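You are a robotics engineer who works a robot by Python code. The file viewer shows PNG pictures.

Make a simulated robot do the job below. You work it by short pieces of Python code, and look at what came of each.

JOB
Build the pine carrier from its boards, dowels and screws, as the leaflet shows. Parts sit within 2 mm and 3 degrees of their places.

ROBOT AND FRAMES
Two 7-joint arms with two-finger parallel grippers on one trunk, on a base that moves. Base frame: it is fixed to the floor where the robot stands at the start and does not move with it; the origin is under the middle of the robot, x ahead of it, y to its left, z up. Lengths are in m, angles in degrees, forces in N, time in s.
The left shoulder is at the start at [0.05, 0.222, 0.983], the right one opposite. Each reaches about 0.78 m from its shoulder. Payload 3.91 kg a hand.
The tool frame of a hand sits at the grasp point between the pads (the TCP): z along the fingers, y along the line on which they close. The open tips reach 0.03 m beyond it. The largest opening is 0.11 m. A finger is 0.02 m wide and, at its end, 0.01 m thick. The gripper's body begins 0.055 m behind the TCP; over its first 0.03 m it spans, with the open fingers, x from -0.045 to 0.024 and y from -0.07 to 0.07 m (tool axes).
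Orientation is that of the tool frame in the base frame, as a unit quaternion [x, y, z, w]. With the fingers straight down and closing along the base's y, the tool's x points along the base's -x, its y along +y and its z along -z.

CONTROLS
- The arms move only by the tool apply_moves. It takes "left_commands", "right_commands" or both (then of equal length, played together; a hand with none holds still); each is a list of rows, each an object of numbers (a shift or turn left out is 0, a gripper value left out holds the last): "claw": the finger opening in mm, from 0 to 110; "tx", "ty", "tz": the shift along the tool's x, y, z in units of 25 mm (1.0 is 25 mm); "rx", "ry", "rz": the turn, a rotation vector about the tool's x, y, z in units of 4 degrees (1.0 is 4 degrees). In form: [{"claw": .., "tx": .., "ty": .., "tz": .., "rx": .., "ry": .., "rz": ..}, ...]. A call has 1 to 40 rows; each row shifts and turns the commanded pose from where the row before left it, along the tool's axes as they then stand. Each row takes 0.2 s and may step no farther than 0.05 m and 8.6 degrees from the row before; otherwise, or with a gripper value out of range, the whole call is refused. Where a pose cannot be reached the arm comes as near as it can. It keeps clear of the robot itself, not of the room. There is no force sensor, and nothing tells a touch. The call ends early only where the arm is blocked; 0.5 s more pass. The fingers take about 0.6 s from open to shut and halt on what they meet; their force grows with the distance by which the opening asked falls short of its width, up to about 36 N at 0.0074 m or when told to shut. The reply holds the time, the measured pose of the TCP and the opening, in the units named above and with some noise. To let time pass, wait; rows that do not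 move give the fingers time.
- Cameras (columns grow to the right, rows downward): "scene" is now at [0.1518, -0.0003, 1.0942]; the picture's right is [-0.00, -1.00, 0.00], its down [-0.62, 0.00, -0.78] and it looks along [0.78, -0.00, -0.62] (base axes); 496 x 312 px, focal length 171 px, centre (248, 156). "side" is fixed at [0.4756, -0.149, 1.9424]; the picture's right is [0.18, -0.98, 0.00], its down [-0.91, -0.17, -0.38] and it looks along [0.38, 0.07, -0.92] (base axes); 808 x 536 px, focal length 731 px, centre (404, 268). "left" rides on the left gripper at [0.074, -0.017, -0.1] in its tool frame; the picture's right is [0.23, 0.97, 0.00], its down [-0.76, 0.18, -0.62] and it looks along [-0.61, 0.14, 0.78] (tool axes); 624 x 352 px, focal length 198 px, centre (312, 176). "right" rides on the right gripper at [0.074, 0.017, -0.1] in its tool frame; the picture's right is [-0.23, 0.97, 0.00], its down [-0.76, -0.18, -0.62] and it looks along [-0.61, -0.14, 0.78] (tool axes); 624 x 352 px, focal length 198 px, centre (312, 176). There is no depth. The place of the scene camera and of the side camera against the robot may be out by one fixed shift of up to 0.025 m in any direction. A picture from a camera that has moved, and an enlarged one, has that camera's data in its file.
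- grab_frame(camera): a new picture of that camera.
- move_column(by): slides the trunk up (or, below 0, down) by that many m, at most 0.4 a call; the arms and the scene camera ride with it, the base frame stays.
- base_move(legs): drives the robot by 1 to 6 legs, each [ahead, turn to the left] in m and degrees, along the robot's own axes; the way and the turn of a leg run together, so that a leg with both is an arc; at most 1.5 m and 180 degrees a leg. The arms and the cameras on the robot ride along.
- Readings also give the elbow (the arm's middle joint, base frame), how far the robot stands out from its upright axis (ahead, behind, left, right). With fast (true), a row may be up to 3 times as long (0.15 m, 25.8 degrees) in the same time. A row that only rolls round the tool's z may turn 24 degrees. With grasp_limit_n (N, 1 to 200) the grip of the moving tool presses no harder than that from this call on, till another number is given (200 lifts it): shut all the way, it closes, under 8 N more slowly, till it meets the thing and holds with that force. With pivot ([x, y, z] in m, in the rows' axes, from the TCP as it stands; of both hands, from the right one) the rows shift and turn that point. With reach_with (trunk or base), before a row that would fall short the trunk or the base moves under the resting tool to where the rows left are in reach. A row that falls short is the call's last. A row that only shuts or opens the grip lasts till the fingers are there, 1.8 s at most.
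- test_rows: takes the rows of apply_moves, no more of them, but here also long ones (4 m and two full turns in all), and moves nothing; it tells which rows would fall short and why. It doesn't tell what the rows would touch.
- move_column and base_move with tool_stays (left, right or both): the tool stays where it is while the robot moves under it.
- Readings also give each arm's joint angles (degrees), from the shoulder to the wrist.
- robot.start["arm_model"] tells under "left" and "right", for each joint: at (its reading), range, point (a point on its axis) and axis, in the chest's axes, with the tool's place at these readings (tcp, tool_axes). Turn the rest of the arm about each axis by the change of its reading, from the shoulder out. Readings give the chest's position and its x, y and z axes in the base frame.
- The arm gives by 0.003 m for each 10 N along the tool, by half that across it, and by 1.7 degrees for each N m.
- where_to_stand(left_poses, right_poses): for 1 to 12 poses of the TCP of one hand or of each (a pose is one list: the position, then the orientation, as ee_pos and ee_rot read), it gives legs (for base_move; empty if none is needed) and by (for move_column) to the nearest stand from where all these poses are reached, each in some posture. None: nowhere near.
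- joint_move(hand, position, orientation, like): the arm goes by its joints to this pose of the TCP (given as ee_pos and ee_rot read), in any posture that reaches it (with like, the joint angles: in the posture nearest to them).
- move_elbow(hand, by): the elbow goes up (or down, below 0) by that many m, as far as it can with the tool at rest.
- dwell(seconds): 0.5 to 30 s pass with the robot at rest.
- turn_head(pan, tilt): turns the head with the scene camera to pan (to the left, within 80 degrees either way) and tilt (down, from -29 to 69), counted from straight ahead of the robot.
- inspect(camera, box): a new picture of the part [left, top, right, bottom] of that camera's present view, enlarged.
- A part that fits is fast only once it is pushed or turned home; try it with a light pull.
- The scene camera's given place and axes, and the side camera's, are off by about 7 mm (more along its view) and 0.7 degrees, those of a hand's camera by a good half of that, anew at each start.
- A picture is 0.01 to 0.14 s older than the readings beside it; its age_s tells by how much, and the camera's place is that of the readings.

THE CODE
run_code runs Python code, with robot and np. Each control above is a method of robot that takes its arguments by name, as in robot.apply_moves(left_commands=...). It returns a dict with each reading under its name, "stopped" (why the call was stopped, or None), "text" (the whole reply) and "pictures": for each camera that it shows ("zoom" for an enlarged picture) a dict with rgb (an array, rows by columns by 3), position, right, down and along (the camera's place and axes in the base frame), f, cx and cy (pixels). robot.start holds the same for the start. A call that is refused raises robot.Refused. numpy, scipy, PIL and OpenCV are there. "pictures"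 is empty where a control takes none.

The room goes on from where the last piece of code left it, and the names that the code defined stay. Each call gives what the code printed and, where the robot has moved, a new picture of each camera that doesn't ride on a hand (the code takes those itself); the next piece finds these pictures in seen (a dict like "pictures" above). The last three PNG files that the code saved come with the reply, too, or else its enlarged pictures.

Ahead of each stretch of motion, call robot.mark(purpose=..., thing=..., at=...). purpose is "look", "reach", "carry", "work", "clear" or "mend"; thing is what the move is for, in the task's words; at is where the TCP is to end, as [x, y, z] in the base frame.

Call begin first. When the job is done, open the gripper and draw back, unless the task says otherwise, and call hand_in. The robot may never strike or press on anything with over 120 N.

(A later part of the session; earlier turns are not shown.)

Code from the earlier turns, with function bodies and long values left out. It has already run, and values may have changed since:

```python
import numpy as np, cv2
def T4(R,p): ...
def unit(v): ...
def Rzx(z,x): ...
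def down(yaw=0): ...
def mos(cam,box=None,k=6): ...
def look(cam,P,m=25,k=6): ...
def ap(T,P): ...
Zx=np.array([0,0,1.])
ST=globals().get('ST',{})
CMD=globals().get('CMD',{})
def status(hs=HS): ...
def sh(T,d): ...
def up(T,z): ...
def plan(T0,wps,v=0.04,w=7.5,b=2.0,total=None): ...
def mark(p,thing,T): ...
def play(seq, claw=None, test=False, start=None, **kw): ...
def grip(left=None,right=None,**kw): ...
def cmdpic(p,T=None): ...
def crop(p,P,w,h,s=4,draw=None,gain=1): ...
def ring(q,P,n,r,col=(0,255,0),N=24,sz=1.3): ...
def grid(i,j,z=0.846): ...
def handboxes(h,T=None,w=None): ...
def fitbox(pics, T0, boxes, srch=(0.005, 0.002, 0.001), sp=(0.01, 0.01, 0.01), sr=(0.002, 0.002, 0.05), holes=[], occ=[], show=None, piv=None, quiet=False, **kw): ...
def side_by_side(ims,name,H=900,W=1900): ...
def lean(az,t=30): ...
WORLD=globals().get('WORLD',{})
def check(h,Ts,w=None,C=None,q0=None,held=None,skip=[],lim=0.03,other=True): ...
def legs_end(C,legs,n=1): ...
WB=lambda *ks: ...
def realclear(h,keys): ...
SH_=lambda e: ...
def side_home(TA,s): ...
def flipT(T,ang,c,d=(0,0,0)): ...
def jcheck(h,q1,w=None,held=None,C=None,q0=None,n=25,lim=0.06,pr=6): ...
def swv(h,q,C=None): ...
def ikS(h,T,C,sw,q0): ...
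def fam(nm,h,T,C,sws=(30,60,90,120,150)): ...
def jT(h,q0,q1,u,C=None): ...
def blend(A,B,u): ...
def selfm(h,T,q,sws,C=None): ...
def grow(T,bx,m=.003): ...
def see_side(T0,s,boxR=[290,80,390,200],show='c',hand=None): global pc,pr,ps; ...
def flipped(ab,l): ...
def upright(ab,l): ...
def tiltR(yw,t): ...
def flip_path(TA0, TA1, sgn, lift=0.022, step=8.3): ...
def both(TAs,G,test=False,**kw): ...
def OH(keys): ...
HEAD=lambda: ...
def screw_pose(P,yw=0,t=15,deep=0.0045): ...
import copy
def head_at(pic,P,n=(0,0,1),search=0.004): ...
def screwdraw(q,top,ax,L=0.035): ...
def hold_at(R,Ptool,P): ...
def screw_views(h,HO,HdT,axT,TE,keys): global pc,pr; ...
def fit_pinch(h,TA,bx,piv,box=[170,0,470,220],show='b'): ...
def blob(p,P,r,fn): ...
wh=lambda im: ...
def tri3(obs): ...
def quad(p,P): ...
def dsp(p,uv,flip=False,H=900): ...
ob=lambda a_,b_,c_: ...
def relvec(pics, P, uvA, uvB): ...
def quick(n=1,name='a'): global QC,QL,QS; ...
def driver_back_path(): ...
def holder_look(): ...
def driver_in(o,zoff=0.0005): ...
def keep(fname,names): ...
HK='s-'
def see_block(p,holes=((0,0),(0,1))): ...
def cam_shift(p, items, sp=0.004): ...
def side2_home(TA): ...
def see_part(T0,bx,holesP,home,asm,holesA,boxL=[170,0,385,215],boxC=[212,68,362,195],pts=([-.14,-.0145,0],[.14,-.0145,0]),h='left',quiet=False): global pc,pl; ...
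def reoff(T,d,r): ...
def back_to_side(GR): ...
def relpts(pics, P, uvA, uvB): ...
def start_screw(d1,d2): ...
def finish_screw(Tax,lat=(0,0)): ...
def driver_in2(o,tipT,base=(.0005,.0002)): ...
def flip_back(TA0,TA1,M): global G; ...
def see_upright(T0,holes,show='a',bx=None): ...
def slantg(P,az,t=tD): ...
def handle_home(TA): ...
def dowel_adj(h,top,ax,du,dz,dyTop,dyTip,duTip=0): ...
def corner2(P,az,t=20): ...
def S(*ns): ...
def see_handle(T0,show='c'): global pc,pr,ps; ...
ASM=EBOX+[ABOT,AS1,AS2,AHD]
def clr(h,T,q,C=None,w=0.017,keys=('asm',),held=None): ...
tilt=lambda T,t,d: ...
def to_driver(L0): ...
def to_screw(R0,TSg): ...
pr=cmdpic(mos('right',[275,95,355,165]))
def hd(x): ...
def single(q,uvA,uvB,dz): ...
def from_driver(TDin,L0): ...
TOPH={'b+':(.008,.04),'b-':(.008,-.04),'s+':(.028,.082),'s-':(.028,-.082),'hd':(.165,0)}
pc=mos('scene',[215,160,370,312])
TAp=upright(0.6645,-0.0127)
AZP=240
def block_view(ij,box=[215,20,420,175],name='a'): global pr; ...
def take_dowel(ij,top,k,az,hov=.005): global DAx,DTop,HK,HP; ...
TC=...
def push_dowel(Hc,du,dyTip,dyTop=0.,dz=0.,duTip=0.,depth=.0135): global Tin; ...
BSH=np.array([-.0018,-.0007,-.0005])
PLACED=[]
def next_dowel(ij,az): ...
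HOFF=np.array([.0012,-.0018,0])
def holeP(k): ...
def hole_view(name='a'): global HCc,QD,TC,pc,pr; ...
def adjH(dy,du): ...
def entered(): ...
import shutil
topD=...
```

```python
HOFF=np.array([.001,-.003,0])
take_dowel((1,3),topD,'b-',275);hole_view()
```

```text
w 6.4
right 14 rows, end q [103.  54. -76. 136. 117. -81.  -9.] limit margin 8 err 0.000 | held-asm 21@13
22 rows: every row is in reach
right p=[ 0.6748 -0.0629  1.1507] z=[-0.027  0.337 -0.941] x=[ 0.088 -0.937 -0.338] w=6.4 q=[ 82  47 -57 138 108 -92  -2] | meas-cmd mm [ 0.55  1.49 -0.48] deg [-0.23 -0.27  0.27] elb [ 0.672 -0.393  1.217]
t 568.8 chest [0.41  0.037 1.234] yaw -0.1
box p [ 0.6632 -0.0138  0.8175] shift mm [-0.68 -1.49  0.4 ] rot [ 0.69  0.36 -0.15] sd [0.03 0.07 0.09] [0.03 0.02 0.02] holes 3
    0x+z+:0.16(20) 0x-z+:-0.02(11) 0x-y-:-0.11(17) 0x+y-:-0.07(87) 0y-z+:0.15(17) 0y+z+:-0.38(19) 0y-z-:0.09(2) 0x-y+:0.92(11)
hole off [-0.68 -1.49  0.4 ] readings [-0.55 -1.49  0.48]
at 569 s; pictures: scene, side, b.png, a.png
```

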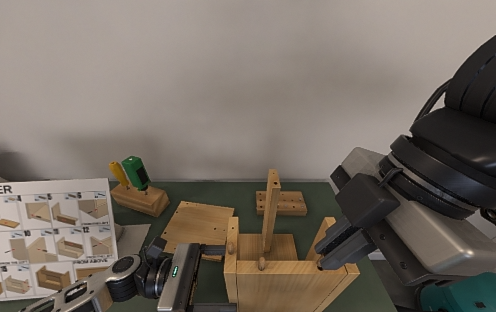

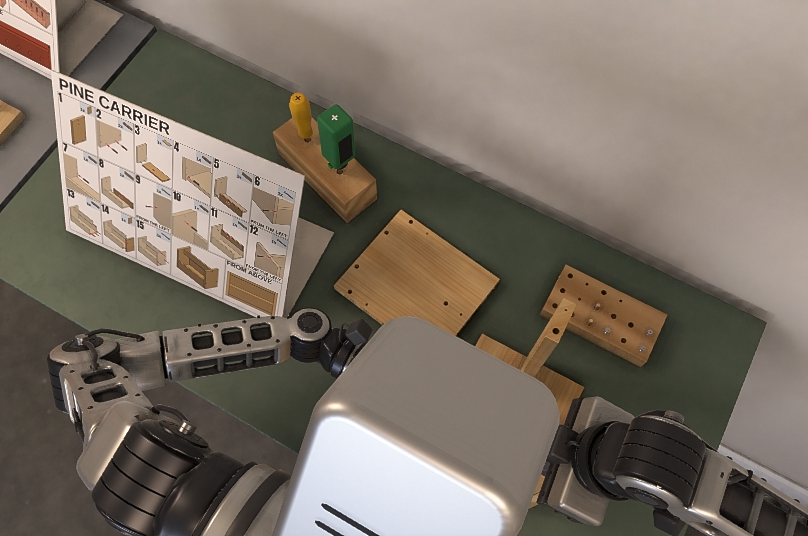

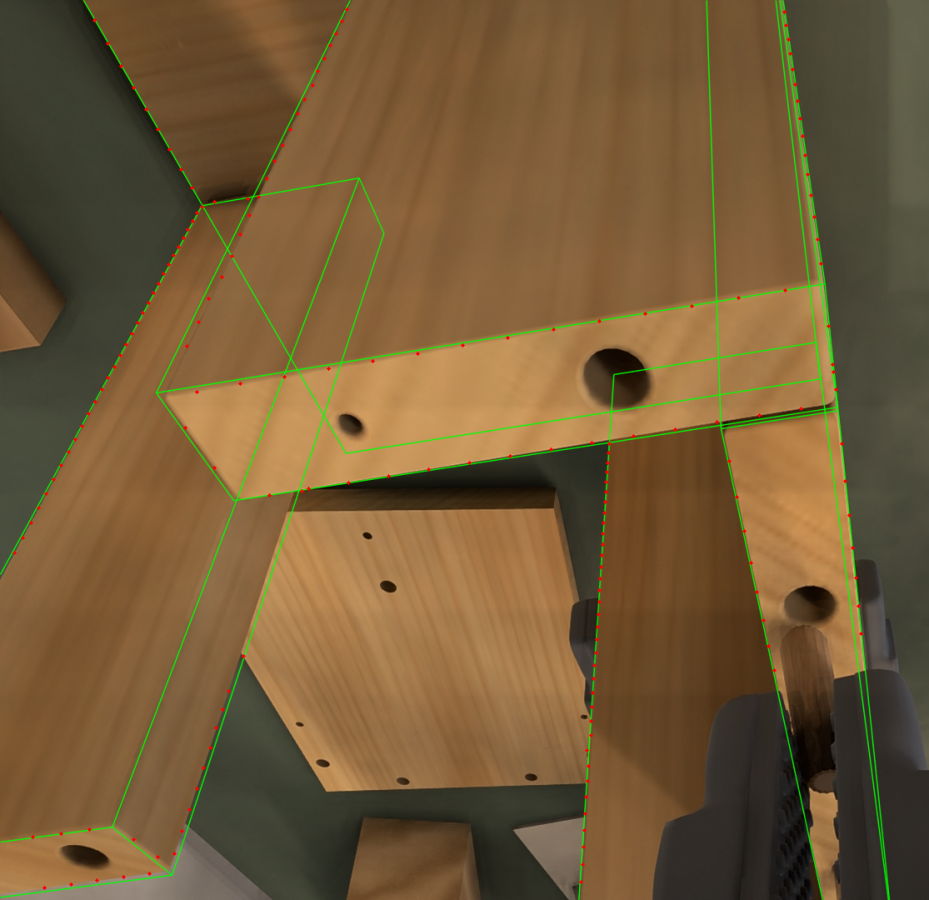

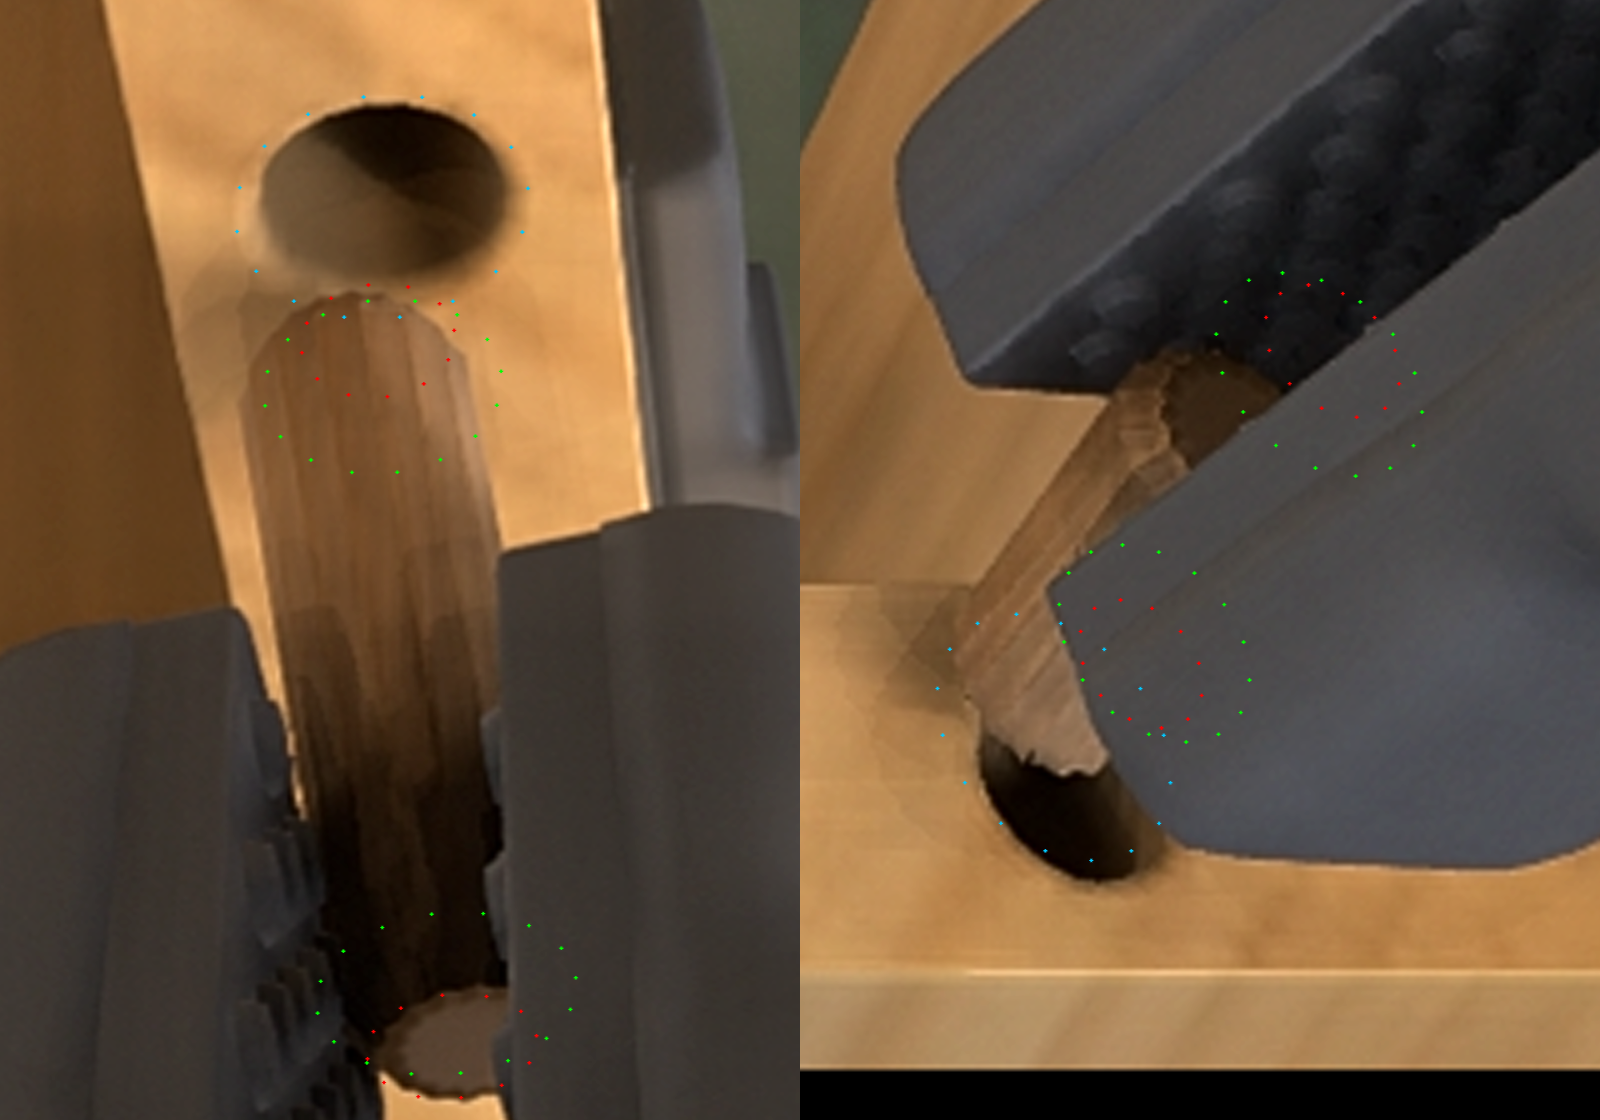

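```python
push_dowel(adjH(.1,.3),.1,-.85,dyTop=.27,duTip=-.4)
shutil.copy('a.png','b.png')
if entered(): topD=next_dowel((0,2),275)
```

```text
move [-1.57 -2.17 -4.6 ] [-0.76  1.65  0.  ]
right p=[ 0.6744 -0.0647  1.1369] z=[-0.05   0.334 -0.941] x=[ 0.078 -0.938 -0.337] w=6.4 q=[ 80  48 -58 138 107 -92  -4] | meas-cmd mm [0.27 1.25 3.73] deg [ 0.38 -0.49  0.21] elb [ 0.669 -0.398  1.207]
t 570.8 chest [0.41  0.037 1.234] yaw -0.1
lag 3.7256886357206476
right 18 rows, end q [ 62.  27. -76.  69.  74. -63. -21.] limit margin 9 err 0.000 | fing-dowels 21@0
22 rows: every row is in reach
right p=[ 0.9655 -0.0737  0.8847] z=[ 0.172  0.298 -0.939] x=[-0.467 -0.815 -0.345] w=16.2 q=[ 60  26 -72  68  71 -65 -23] | meas-cmd mm [1.7  0.38 0.63] deg [ 0.1  -0.14  0.17] elb [ 0.702 -0.295  1.102]
t 575.9 chest [0.409 0.037 1.236] yaw -0.1
swivel -110 {'asm': 89}
used [(2, 2), (1, 1), (2, 3), (0, 4), (1, 4), (1, 3), ('s', (0, 3))] shift [-2.4  -1.77 -0.5 ] by readings [-1.7  -0.38 -0.63] res [[0.2, 0.1], [0.1, -0.4], [0.2, 0.2], [-0.2, 0.2], [0.0, 0.1], [-0.0, -0.2], [-0.4, -5.6]]
at 576 s; pictures: scene, side, b.png, a.png
```

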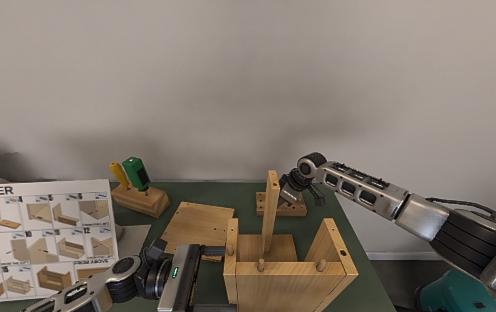

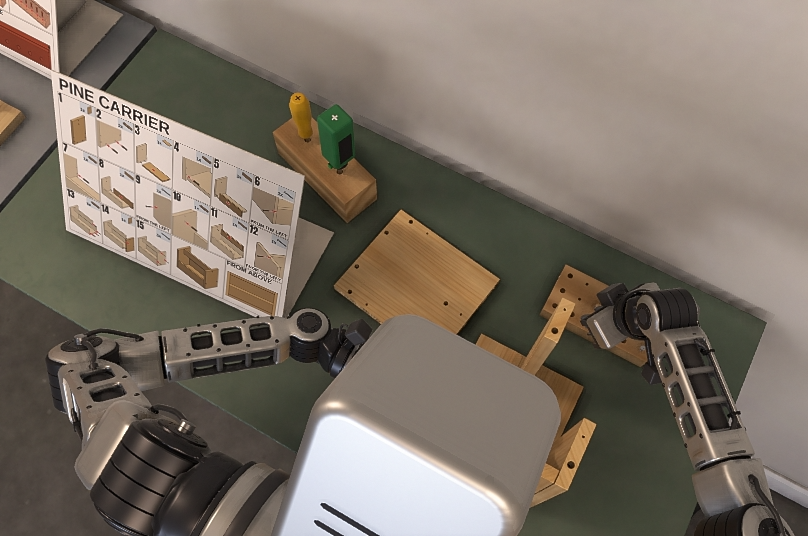

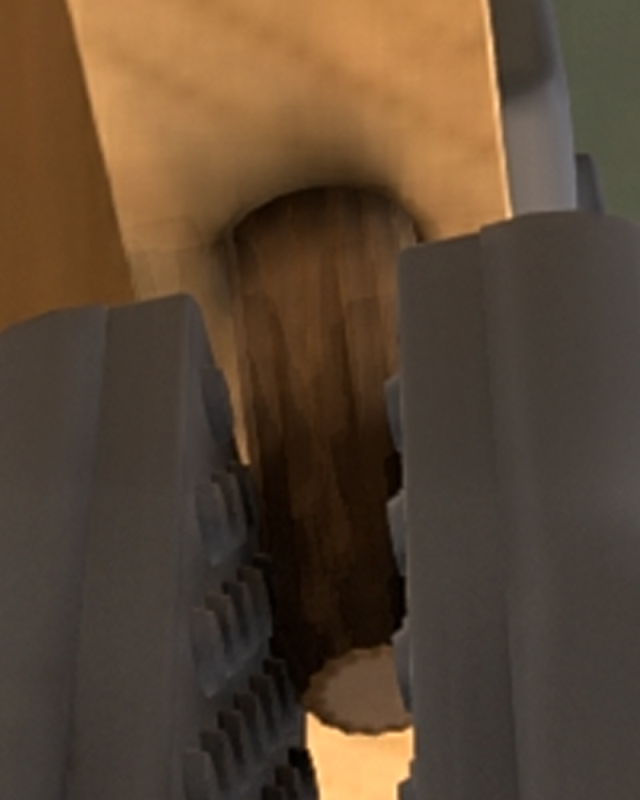

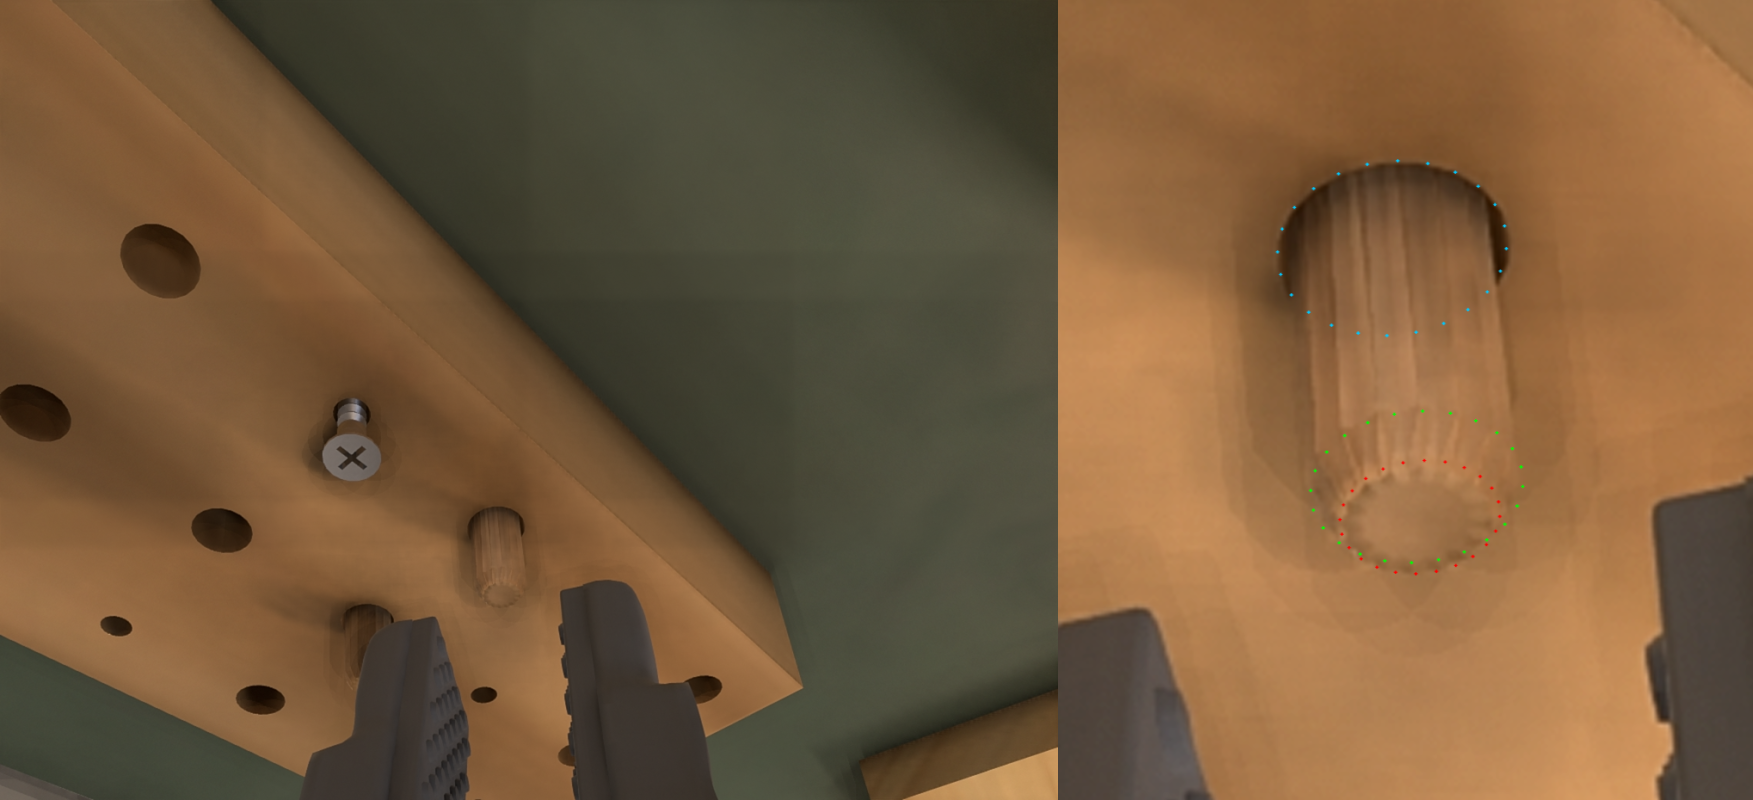

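```python
HOFF=np.array([.0005,-.0045,0])
take_dowel((0,2),topD-unit(CMD['right'][:3,0]*[1,1,0])*.0002,'s-',288);hole_view()
```

```text
w 6.4
right 13 rows, end q [102.  60. -78. 130. 121. -87. -34.] limit margin 14 err 0.000 | held-asm 22@12
21 rows: every row is in reach
right p=[ 0.6968 -0.1071  1.1508] z=[-0.099  0.323 -0.941] x=[ 0.29  -0.895 -0.338] w=6.4 q=[ 77  55 -54 132 112 -96 -28] | meas-cmd mm [ 1.07  0.48 -0.39] deg [-0.13 -0.36 -0.18] elb [ 0.64  -0.421  1.209]
t 583.2 chest [0.409 0.037 1.239] yaw -0.1
box p [ 0.6614 -0.0137  0.8167] shift mm [-1.3   2.44 -0.32] rot [0.24 0.41 0.22] sd [0.05 0.09 0.08] [0.03 0.02 0.03] holes 1
    0y+z+:-0.78(18) 0x+z+:0.33(12) 0y-z+:-0.16(21) 0x-z+:-0.05(7) 0x+y+:0.13(2) 0x+y-:-0.10(93) 0x-y-:0.02(49) 0y-z-:0.45(9) 0x-z-:0.48(2) 0x-y+:0.93(45)
hole off [-1.3   2.44 -0.32] readings [-1.07 -0.48  0.39]
at 583 s; pictures: scene, side, b.png, a.png
```

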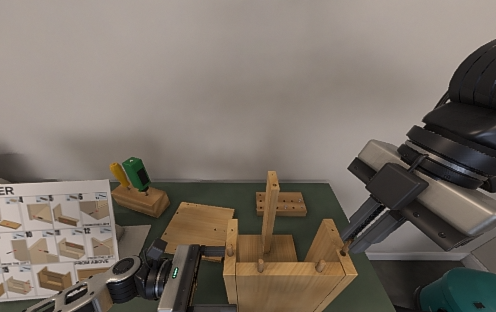

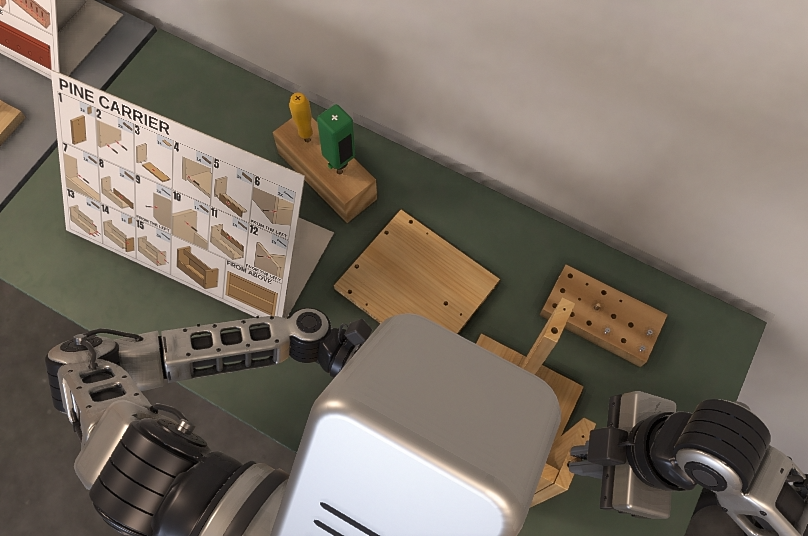

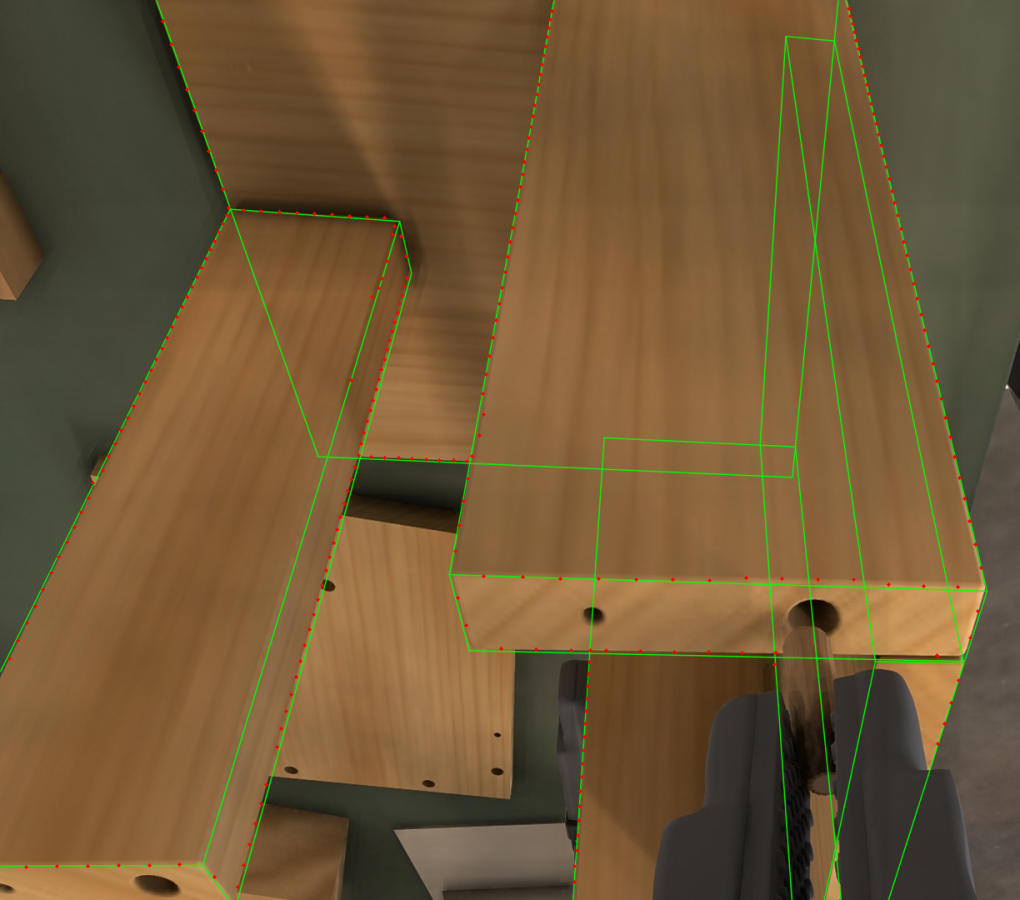

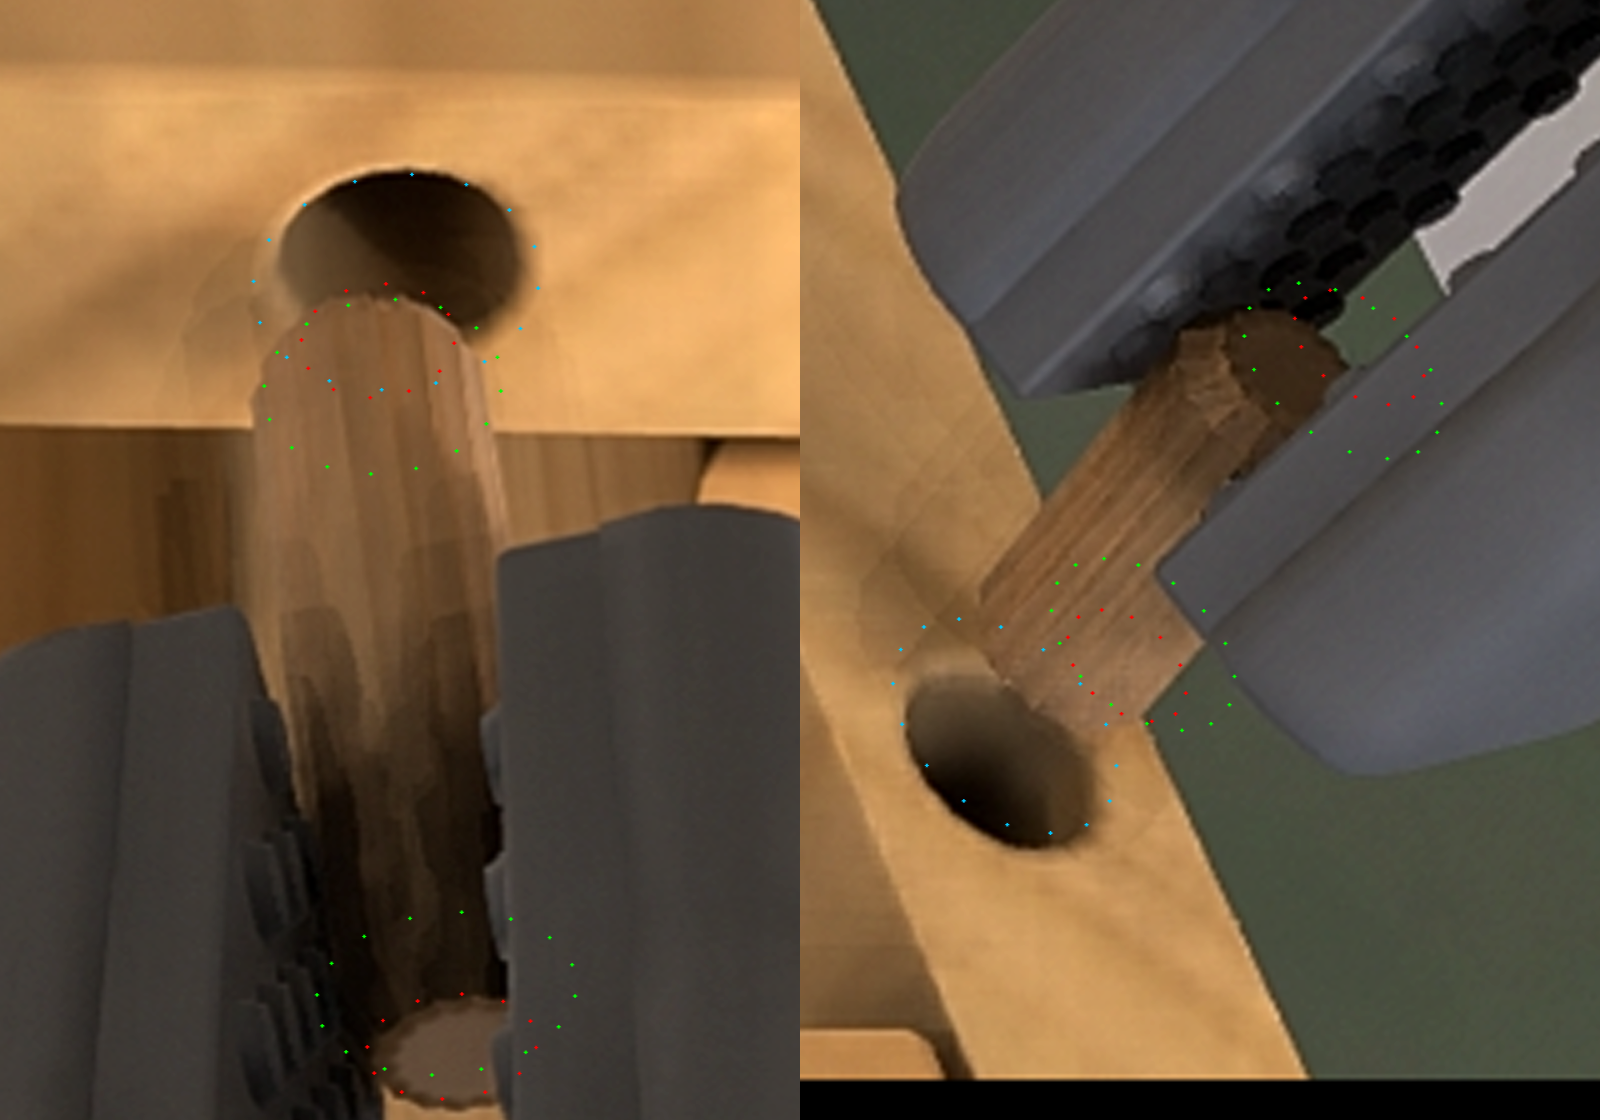

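```python
push_dowel(adjH(.15,.9),.2,-.4,dyTop=.15,duTip=-.2,dz=.5)
shutil.copy('a.png','b.png')
if entered(): topD=next_dowel((1,2),288)
```

```text
move [-1.55  1.42 -5.82] [-0.55  0.7   0.  ]
right p=[ 0.6957 -0.1043  1.1337] z=[-0.108  0.32  -0.941] x=[ 0.286 -0.897 -0.338] w=6.4 q=[ 75  55 -55 133 110 -95 -28] | meas-cmd mm [0.94 1.38 1.81] deg [ 0.23 -0.49 -0.21] elb [ 0.638 -0.421  1.202]
t 585.4 chest [0.409 0.038 1.239] yaw -0.1
lag 1.8094735060989464
right 18 rows, end q [ 63.  21. -74.  56.  76. -63. -29.] limit margin 14 err 0.000 | fing-dowels 19@0
22 rows: every row is in reach
right p=[ 0.9942 -0.0725  0.8842] z=[ 0.172  0.296 -0.94 ] x=[-0.468 -0.815 -0.342] w=16.2 q=[ 62  20 -72  56  74 -64 -29] | meas-cmd mm [0.38 1.78 0.15] deg [-0.06 -0.1   0.1 ] elb [ 0.715 -0.271  1.11 ]
t 590.5 chest [0.408 0.037 1.236] yaw -0.1
swivel -109 {'asm': 94}
used [(0, 0), (0, 1), (2, 1), (2, 3), (0, 4), (1, 4), (1, 3), (0, 2), ('s', (0, 3))] shift [-1.84 -2.77 -0.62] by readings [-0.38 -1.78 -0.15] res [[0.4, -1.4], [0.3, -1.1], [0.4, 0.2], [-0.2, 1.0], [-0.3, 0.4], [-0.4, 1.0], [0.1, 0.3], [0.2, -0.8], [-0.2, -5.2]]
at 590 s; pictures: scene, side, b.png, a.png
```

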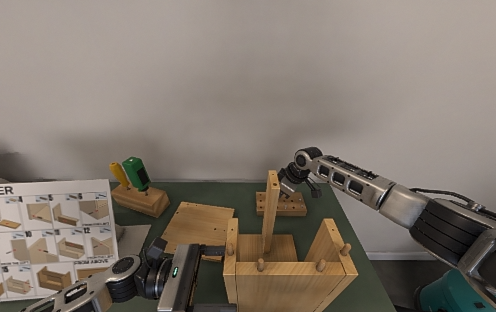

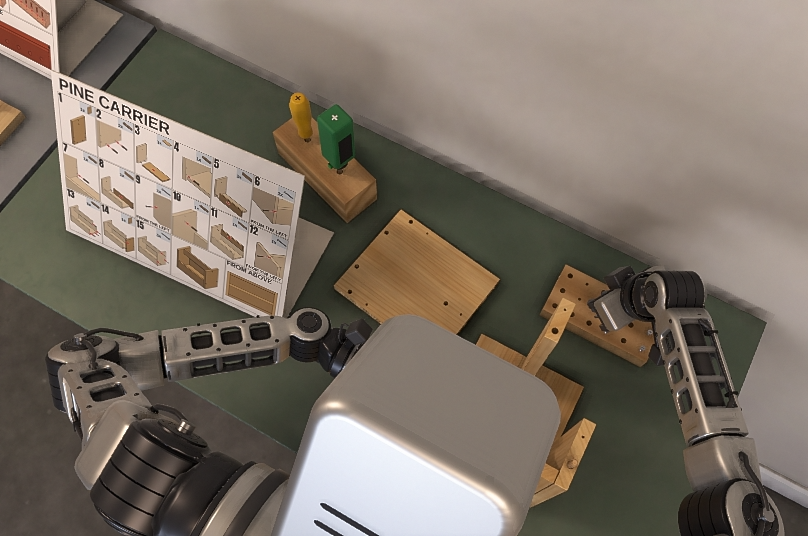

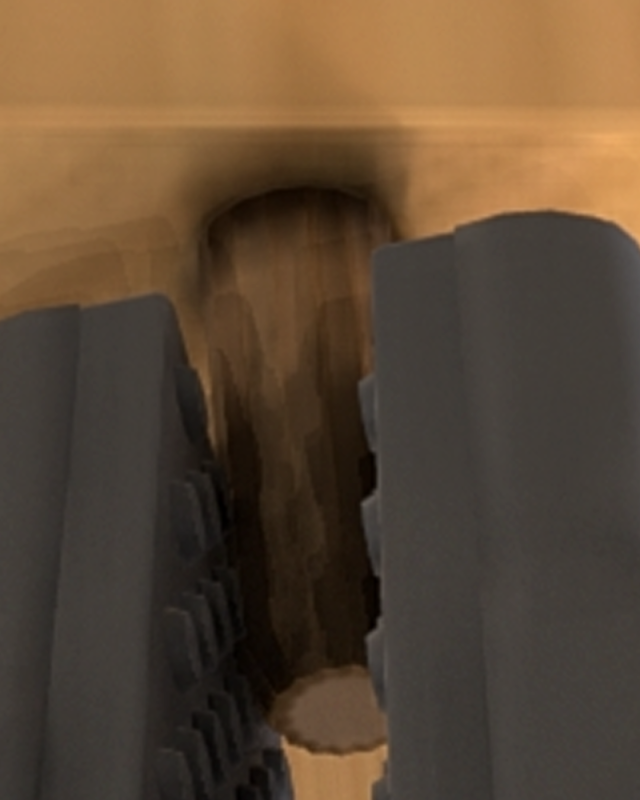

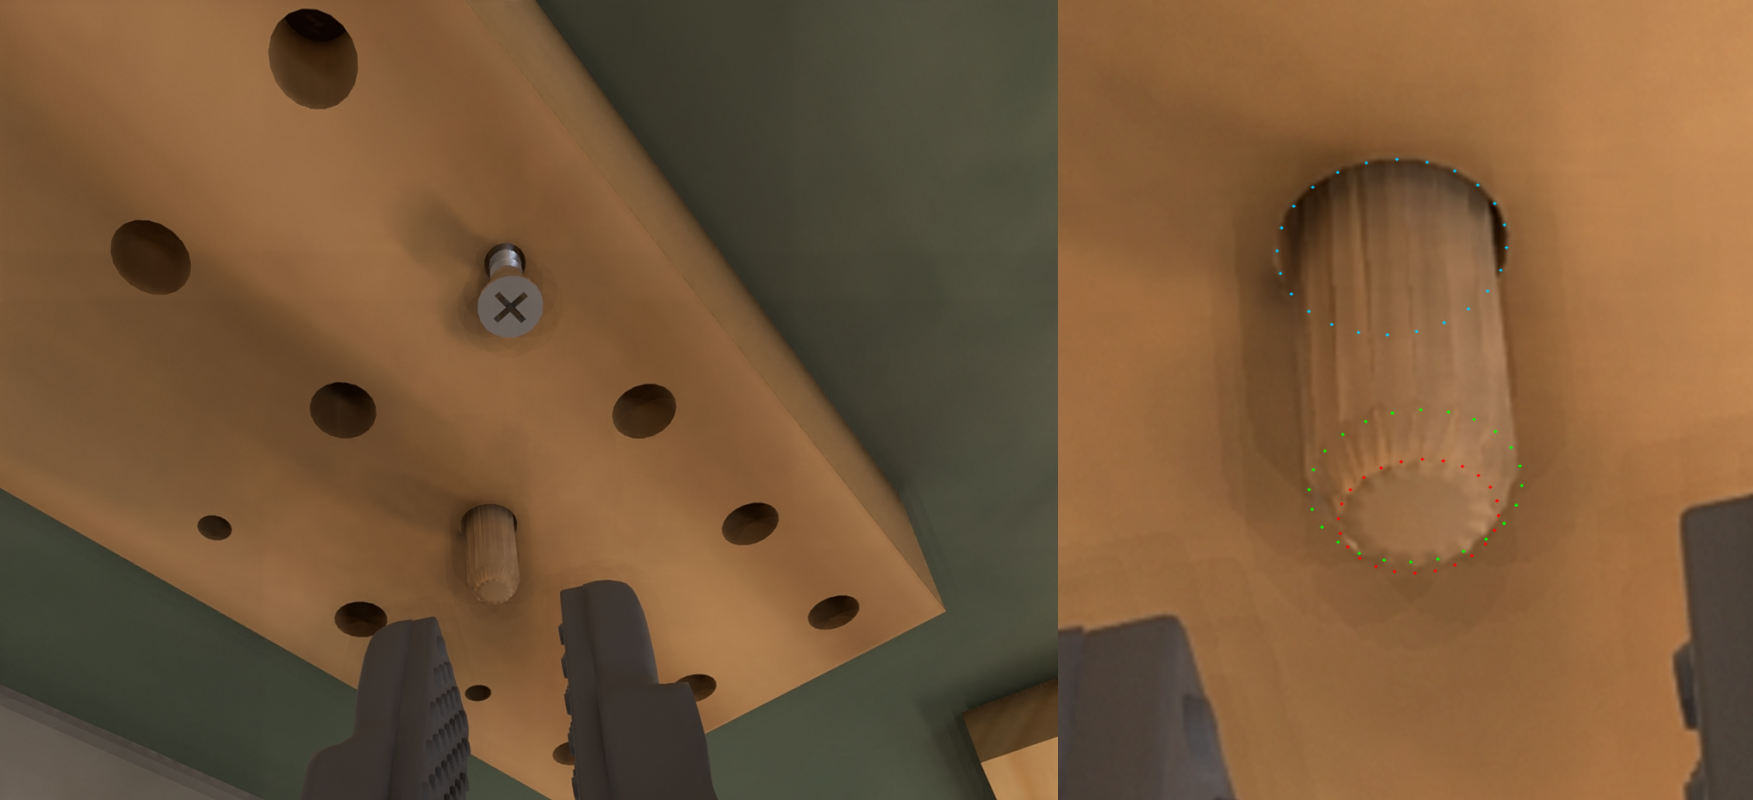

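```python
HOFF=np.array([0,-.002,0])
take_dowel((1,2),topD-CMD['right'][:3,1]*.0001,'hd',272);hole_view()
```

```text
w 6.1000000000000005
right 11 rows, end q [ 99.  36. -81. 100. 108. -84. -24.] limit margin 26 err 0.000 | held-asm 18@10
19 rows: every row is in reach
right p=[ 0.8301 -0.0224  1.1516] z=[-0.013  0.34  -0.94 ] x=[ 0.036 -0.94  -0.34 ] w=6.1 q=[ 82  31 -62 103  96 -96 -21] | meas-cmd mm [0.25 1.05 0.36] deg [-0.12 -0.03  0.2 ] elb [ 0.722 -0.324  1.214]
t 597.0 chest [0.409 0.037 1.235] yaw -0.1
box p [ 0.6639 -0.0146  0.8152] shift mm [-0.09  0.35 -1.56] rot [0.11 0.1  0.27] sd [0.05 0.11 0.07] [0.03 0.02 0.03] holes 0
    0y+z+:-0.33(29) 0x-z+:-0.07(9) 0x+z-:-0.04(8) 0x+z+:0.03(18) 0x+y+:0.16(86) 0y-z-:0.20(12) 0y-z+:0.14(17) 0x+y-:-0.03(89) 0x-y-:0.01(35)
hole off [-0.09  0.35 -1.56] readings [-0.25 -1.05 -0.36]
at 597 s; pictures: scene, side, b.png, a.png
```

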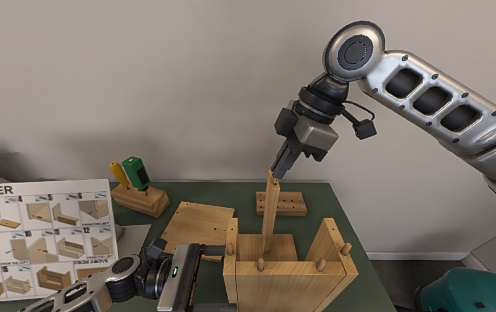

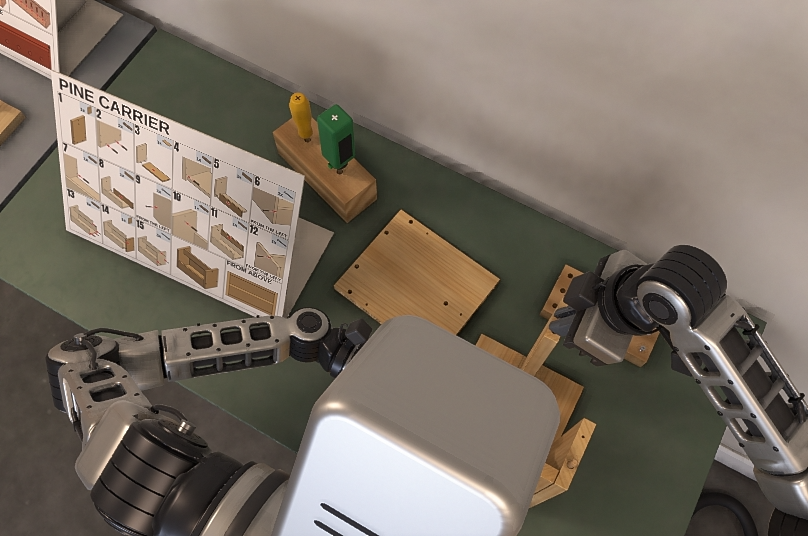

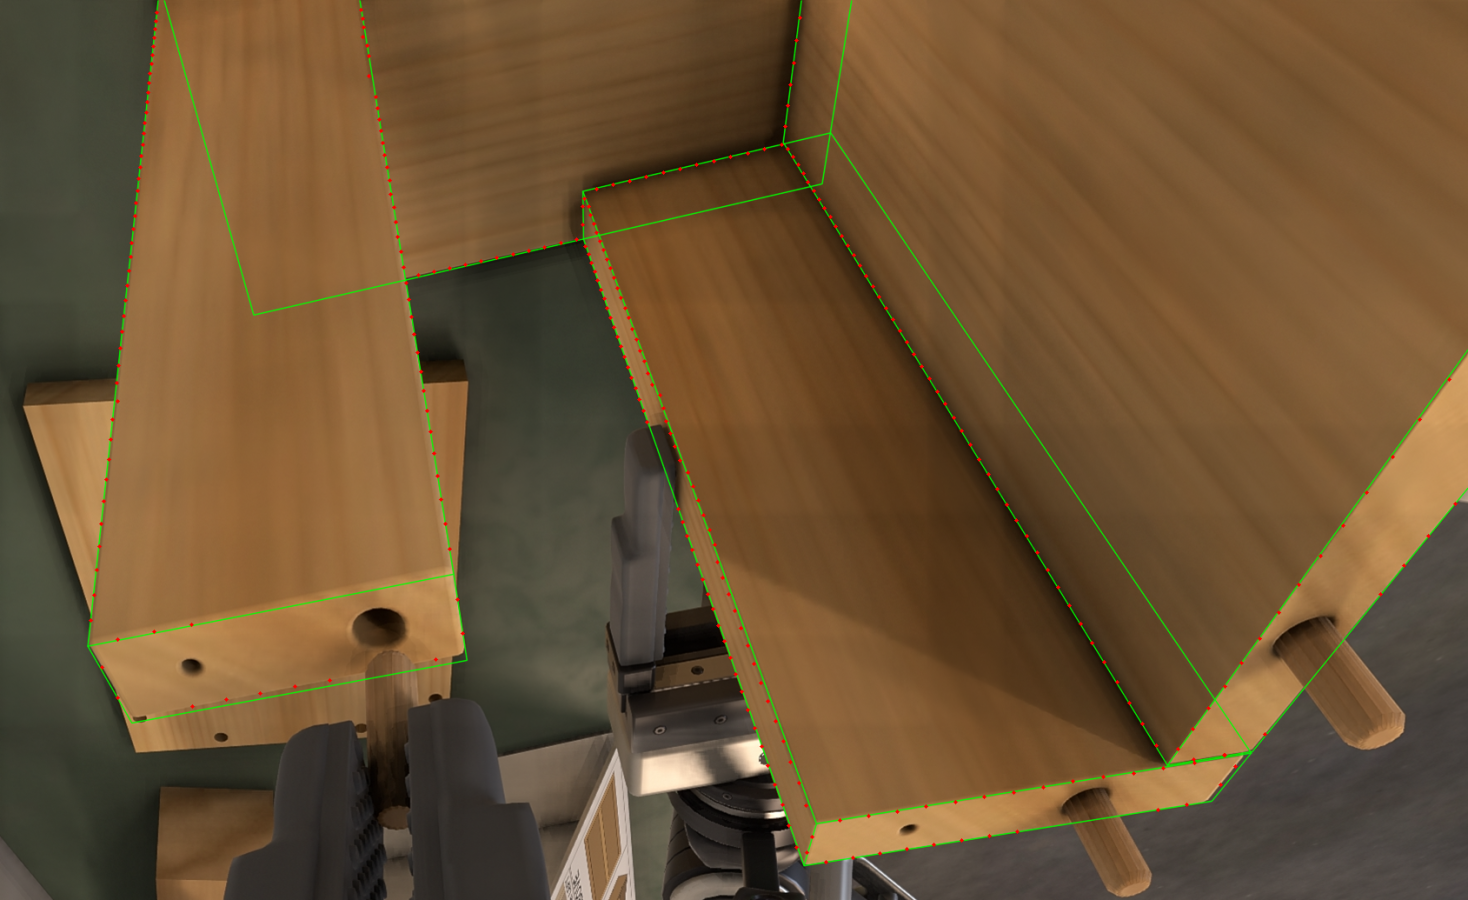

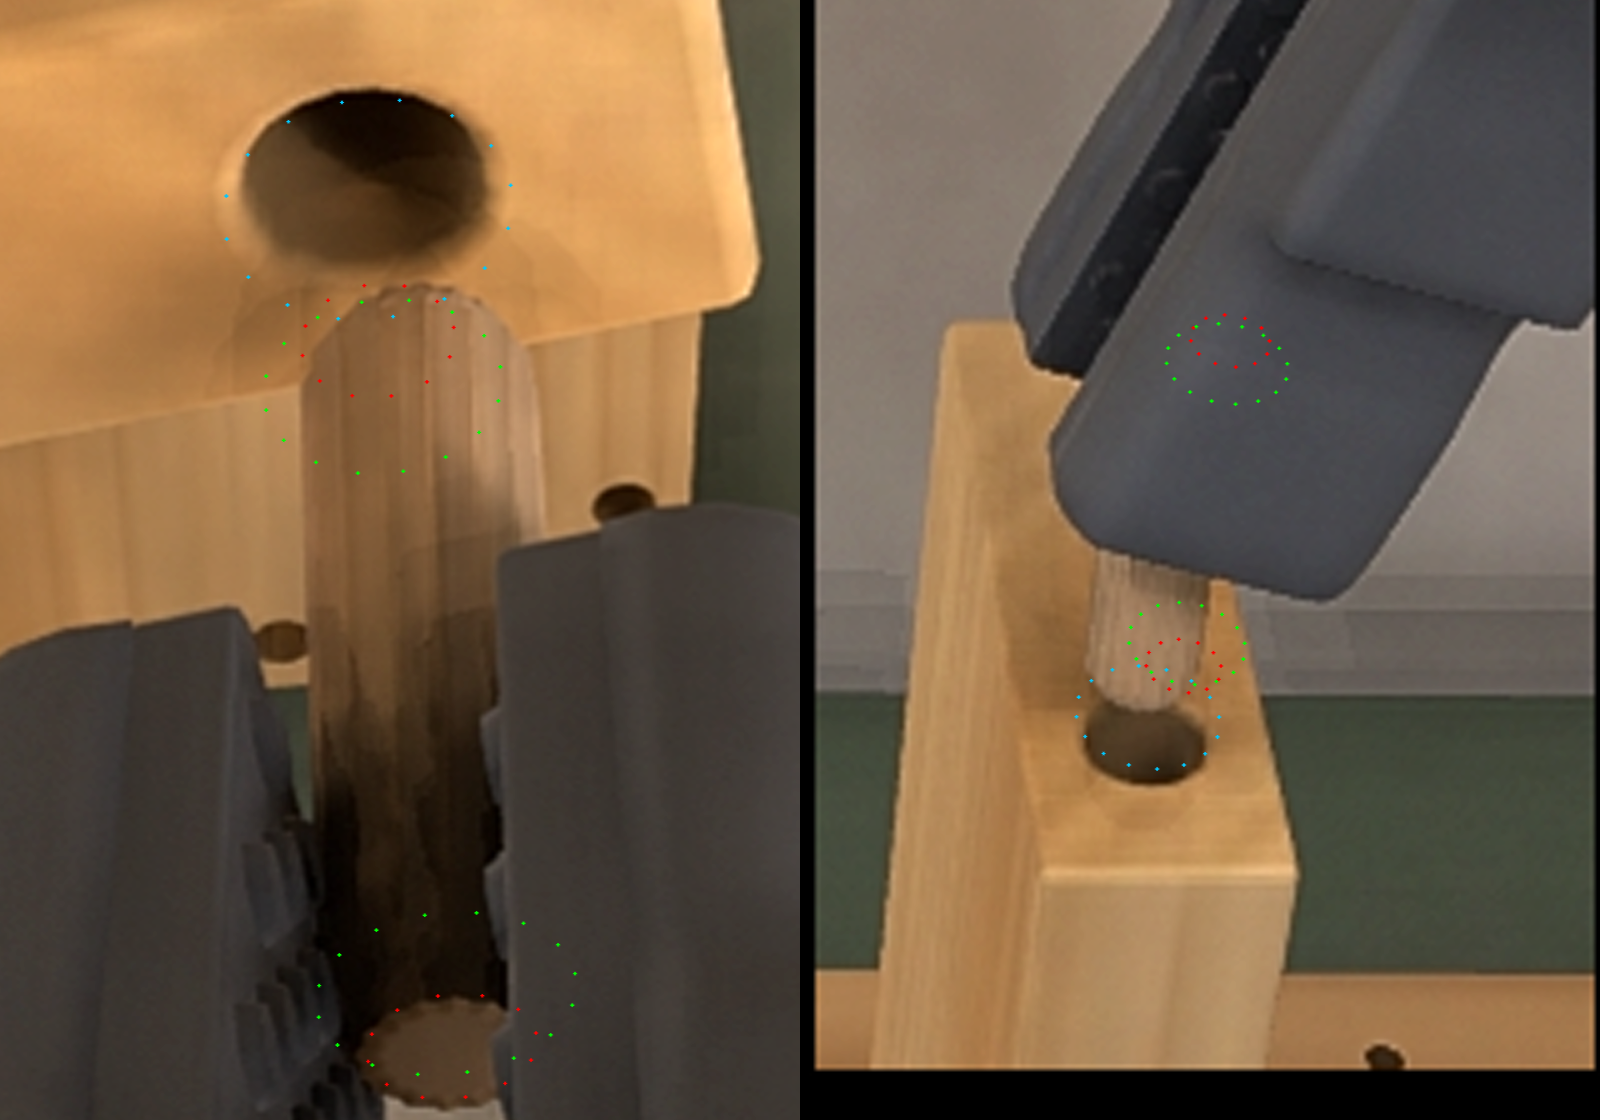

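```python
push_dowel(adjH(-.2,1.2),-.2,1.3,dyTop=-.27,duTip=.2);entered()
```

```text
move [ 1.45 -0.8  -6.56] [ 0.39 -2.38  0.  ]
right p=[ 0.8285 -0.0232  1.1371] z=[ 0.032  0.354 -0.935] x=[ 0.053 -0.934 -0.352] w=6.1 q=[ 80  33 -62 106  93 -93 -21] | meas-cmd mm [-0.73  1.37  6.03] deg [ 0.37 -0.37  0.22] elb [ 0.715 -0.334  1.199]
t 599.0 chest [0.409 0.037 1.235] yaw -0.1
lag 6.031772816013303
at 599 s; pictures: scene, side, a.png
```

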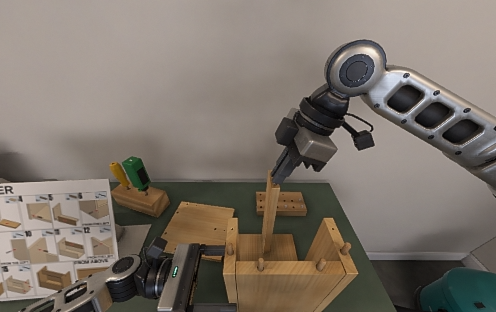

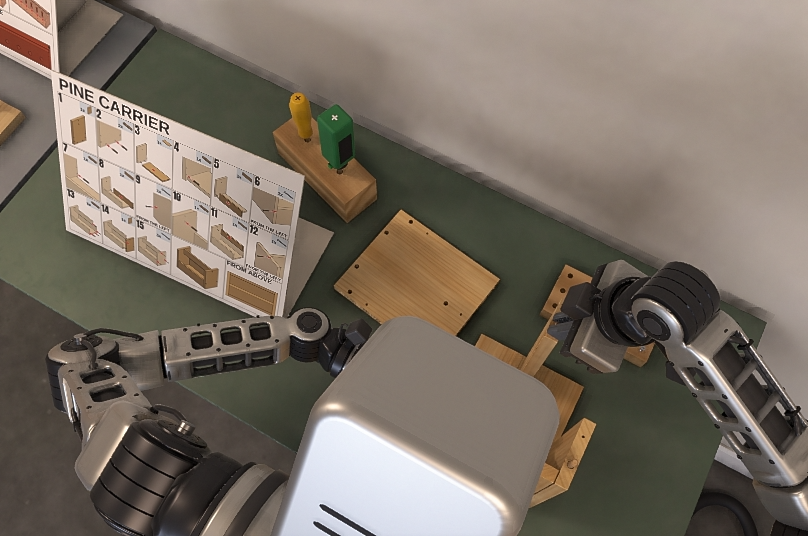

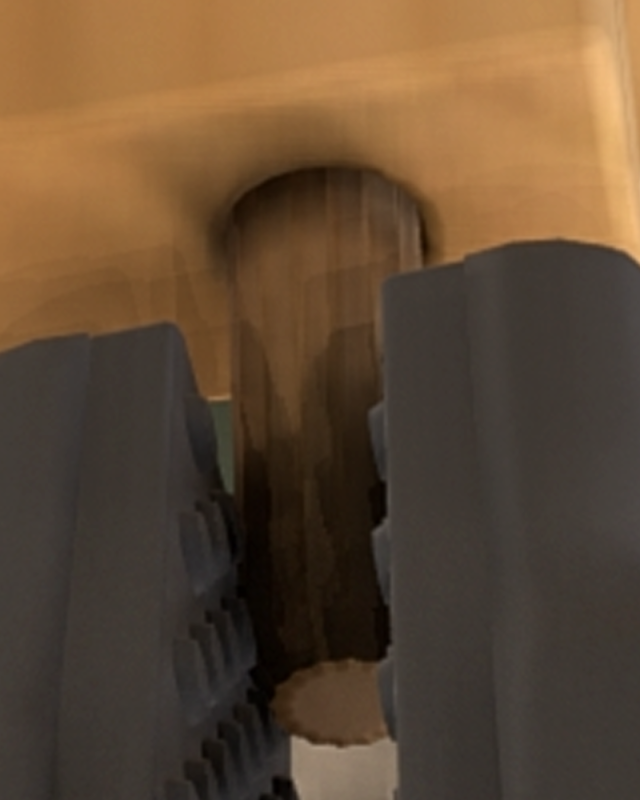

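```python
PLACED.append('hd');ZH=1.0968+.0112
POFF={'hd':[-.0001,-.0028],'s-':[-.0007,-.003],'b-':[.0003,-.0045],'b+':[.001,-.0036],'s+':[.0015,-.0028]}
def pressT(k,z,yw=92): P=ap(TAp,[*TOPH[k],0]);return T4(down(yw),[P[0]+POFF[k][0],P[1]+POFF[k][1],ZH+.03+z])
T0=CMD['right'];wp=[(up(T0,.007),.004),(up(T0,.026),.009),(pressT('hd',.022),.01)]
s=plan(T0,wp,w=8.4)
allp=[pressT('hd',-.019),pressT('hd',.025)]
for k in('s-','b-','b+','s+'): allp+=[pressT(k,.028),pressT(k,-.019),pressT(k,.028)]
r=play({'right':s+allp},test=True)
print([round((ap(T,[[x,y,.03] for x in(-.01,.01) for y in(-.01,.01)])[:,2].min()-1.0968)*1e3) for T in s])
if 'short' not in r['text']:
    mark('clear','dowel',s[-1]);play({'right':s},claw={'right':16});grip(right=0);status(['right'])
    pr=cmdpic(mos('right',[255,70,375,175]));pc=look('scene',ap(TAp,np.array([[.165,0,.28],[.165,0,.33]])),m=14);side_by_side([pr,pc],'a',H=800)
```

```text
23 rows: every row is in reach
[3, 6, 11, 18, 25, 29, 31, 33, 33]
right p=[ 0.8301 -0.014   1.1596] z=[ 0.005 -0.006 -1.   ] x=[ 0.034 -0.999  0.006] w=0.2 q=[  97   22  -77   96   98 -105  -17] | meas-cmd mm [ 0.67  1.5  -0.42] deg [-0.32 -0.3  -0.03] elb [ 0.739 -0.278  1.276]
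t 602.1 chest [0.41  0.037 1.238] yaw -0.1
at 602 s; pictures: scene, side, a.png
```

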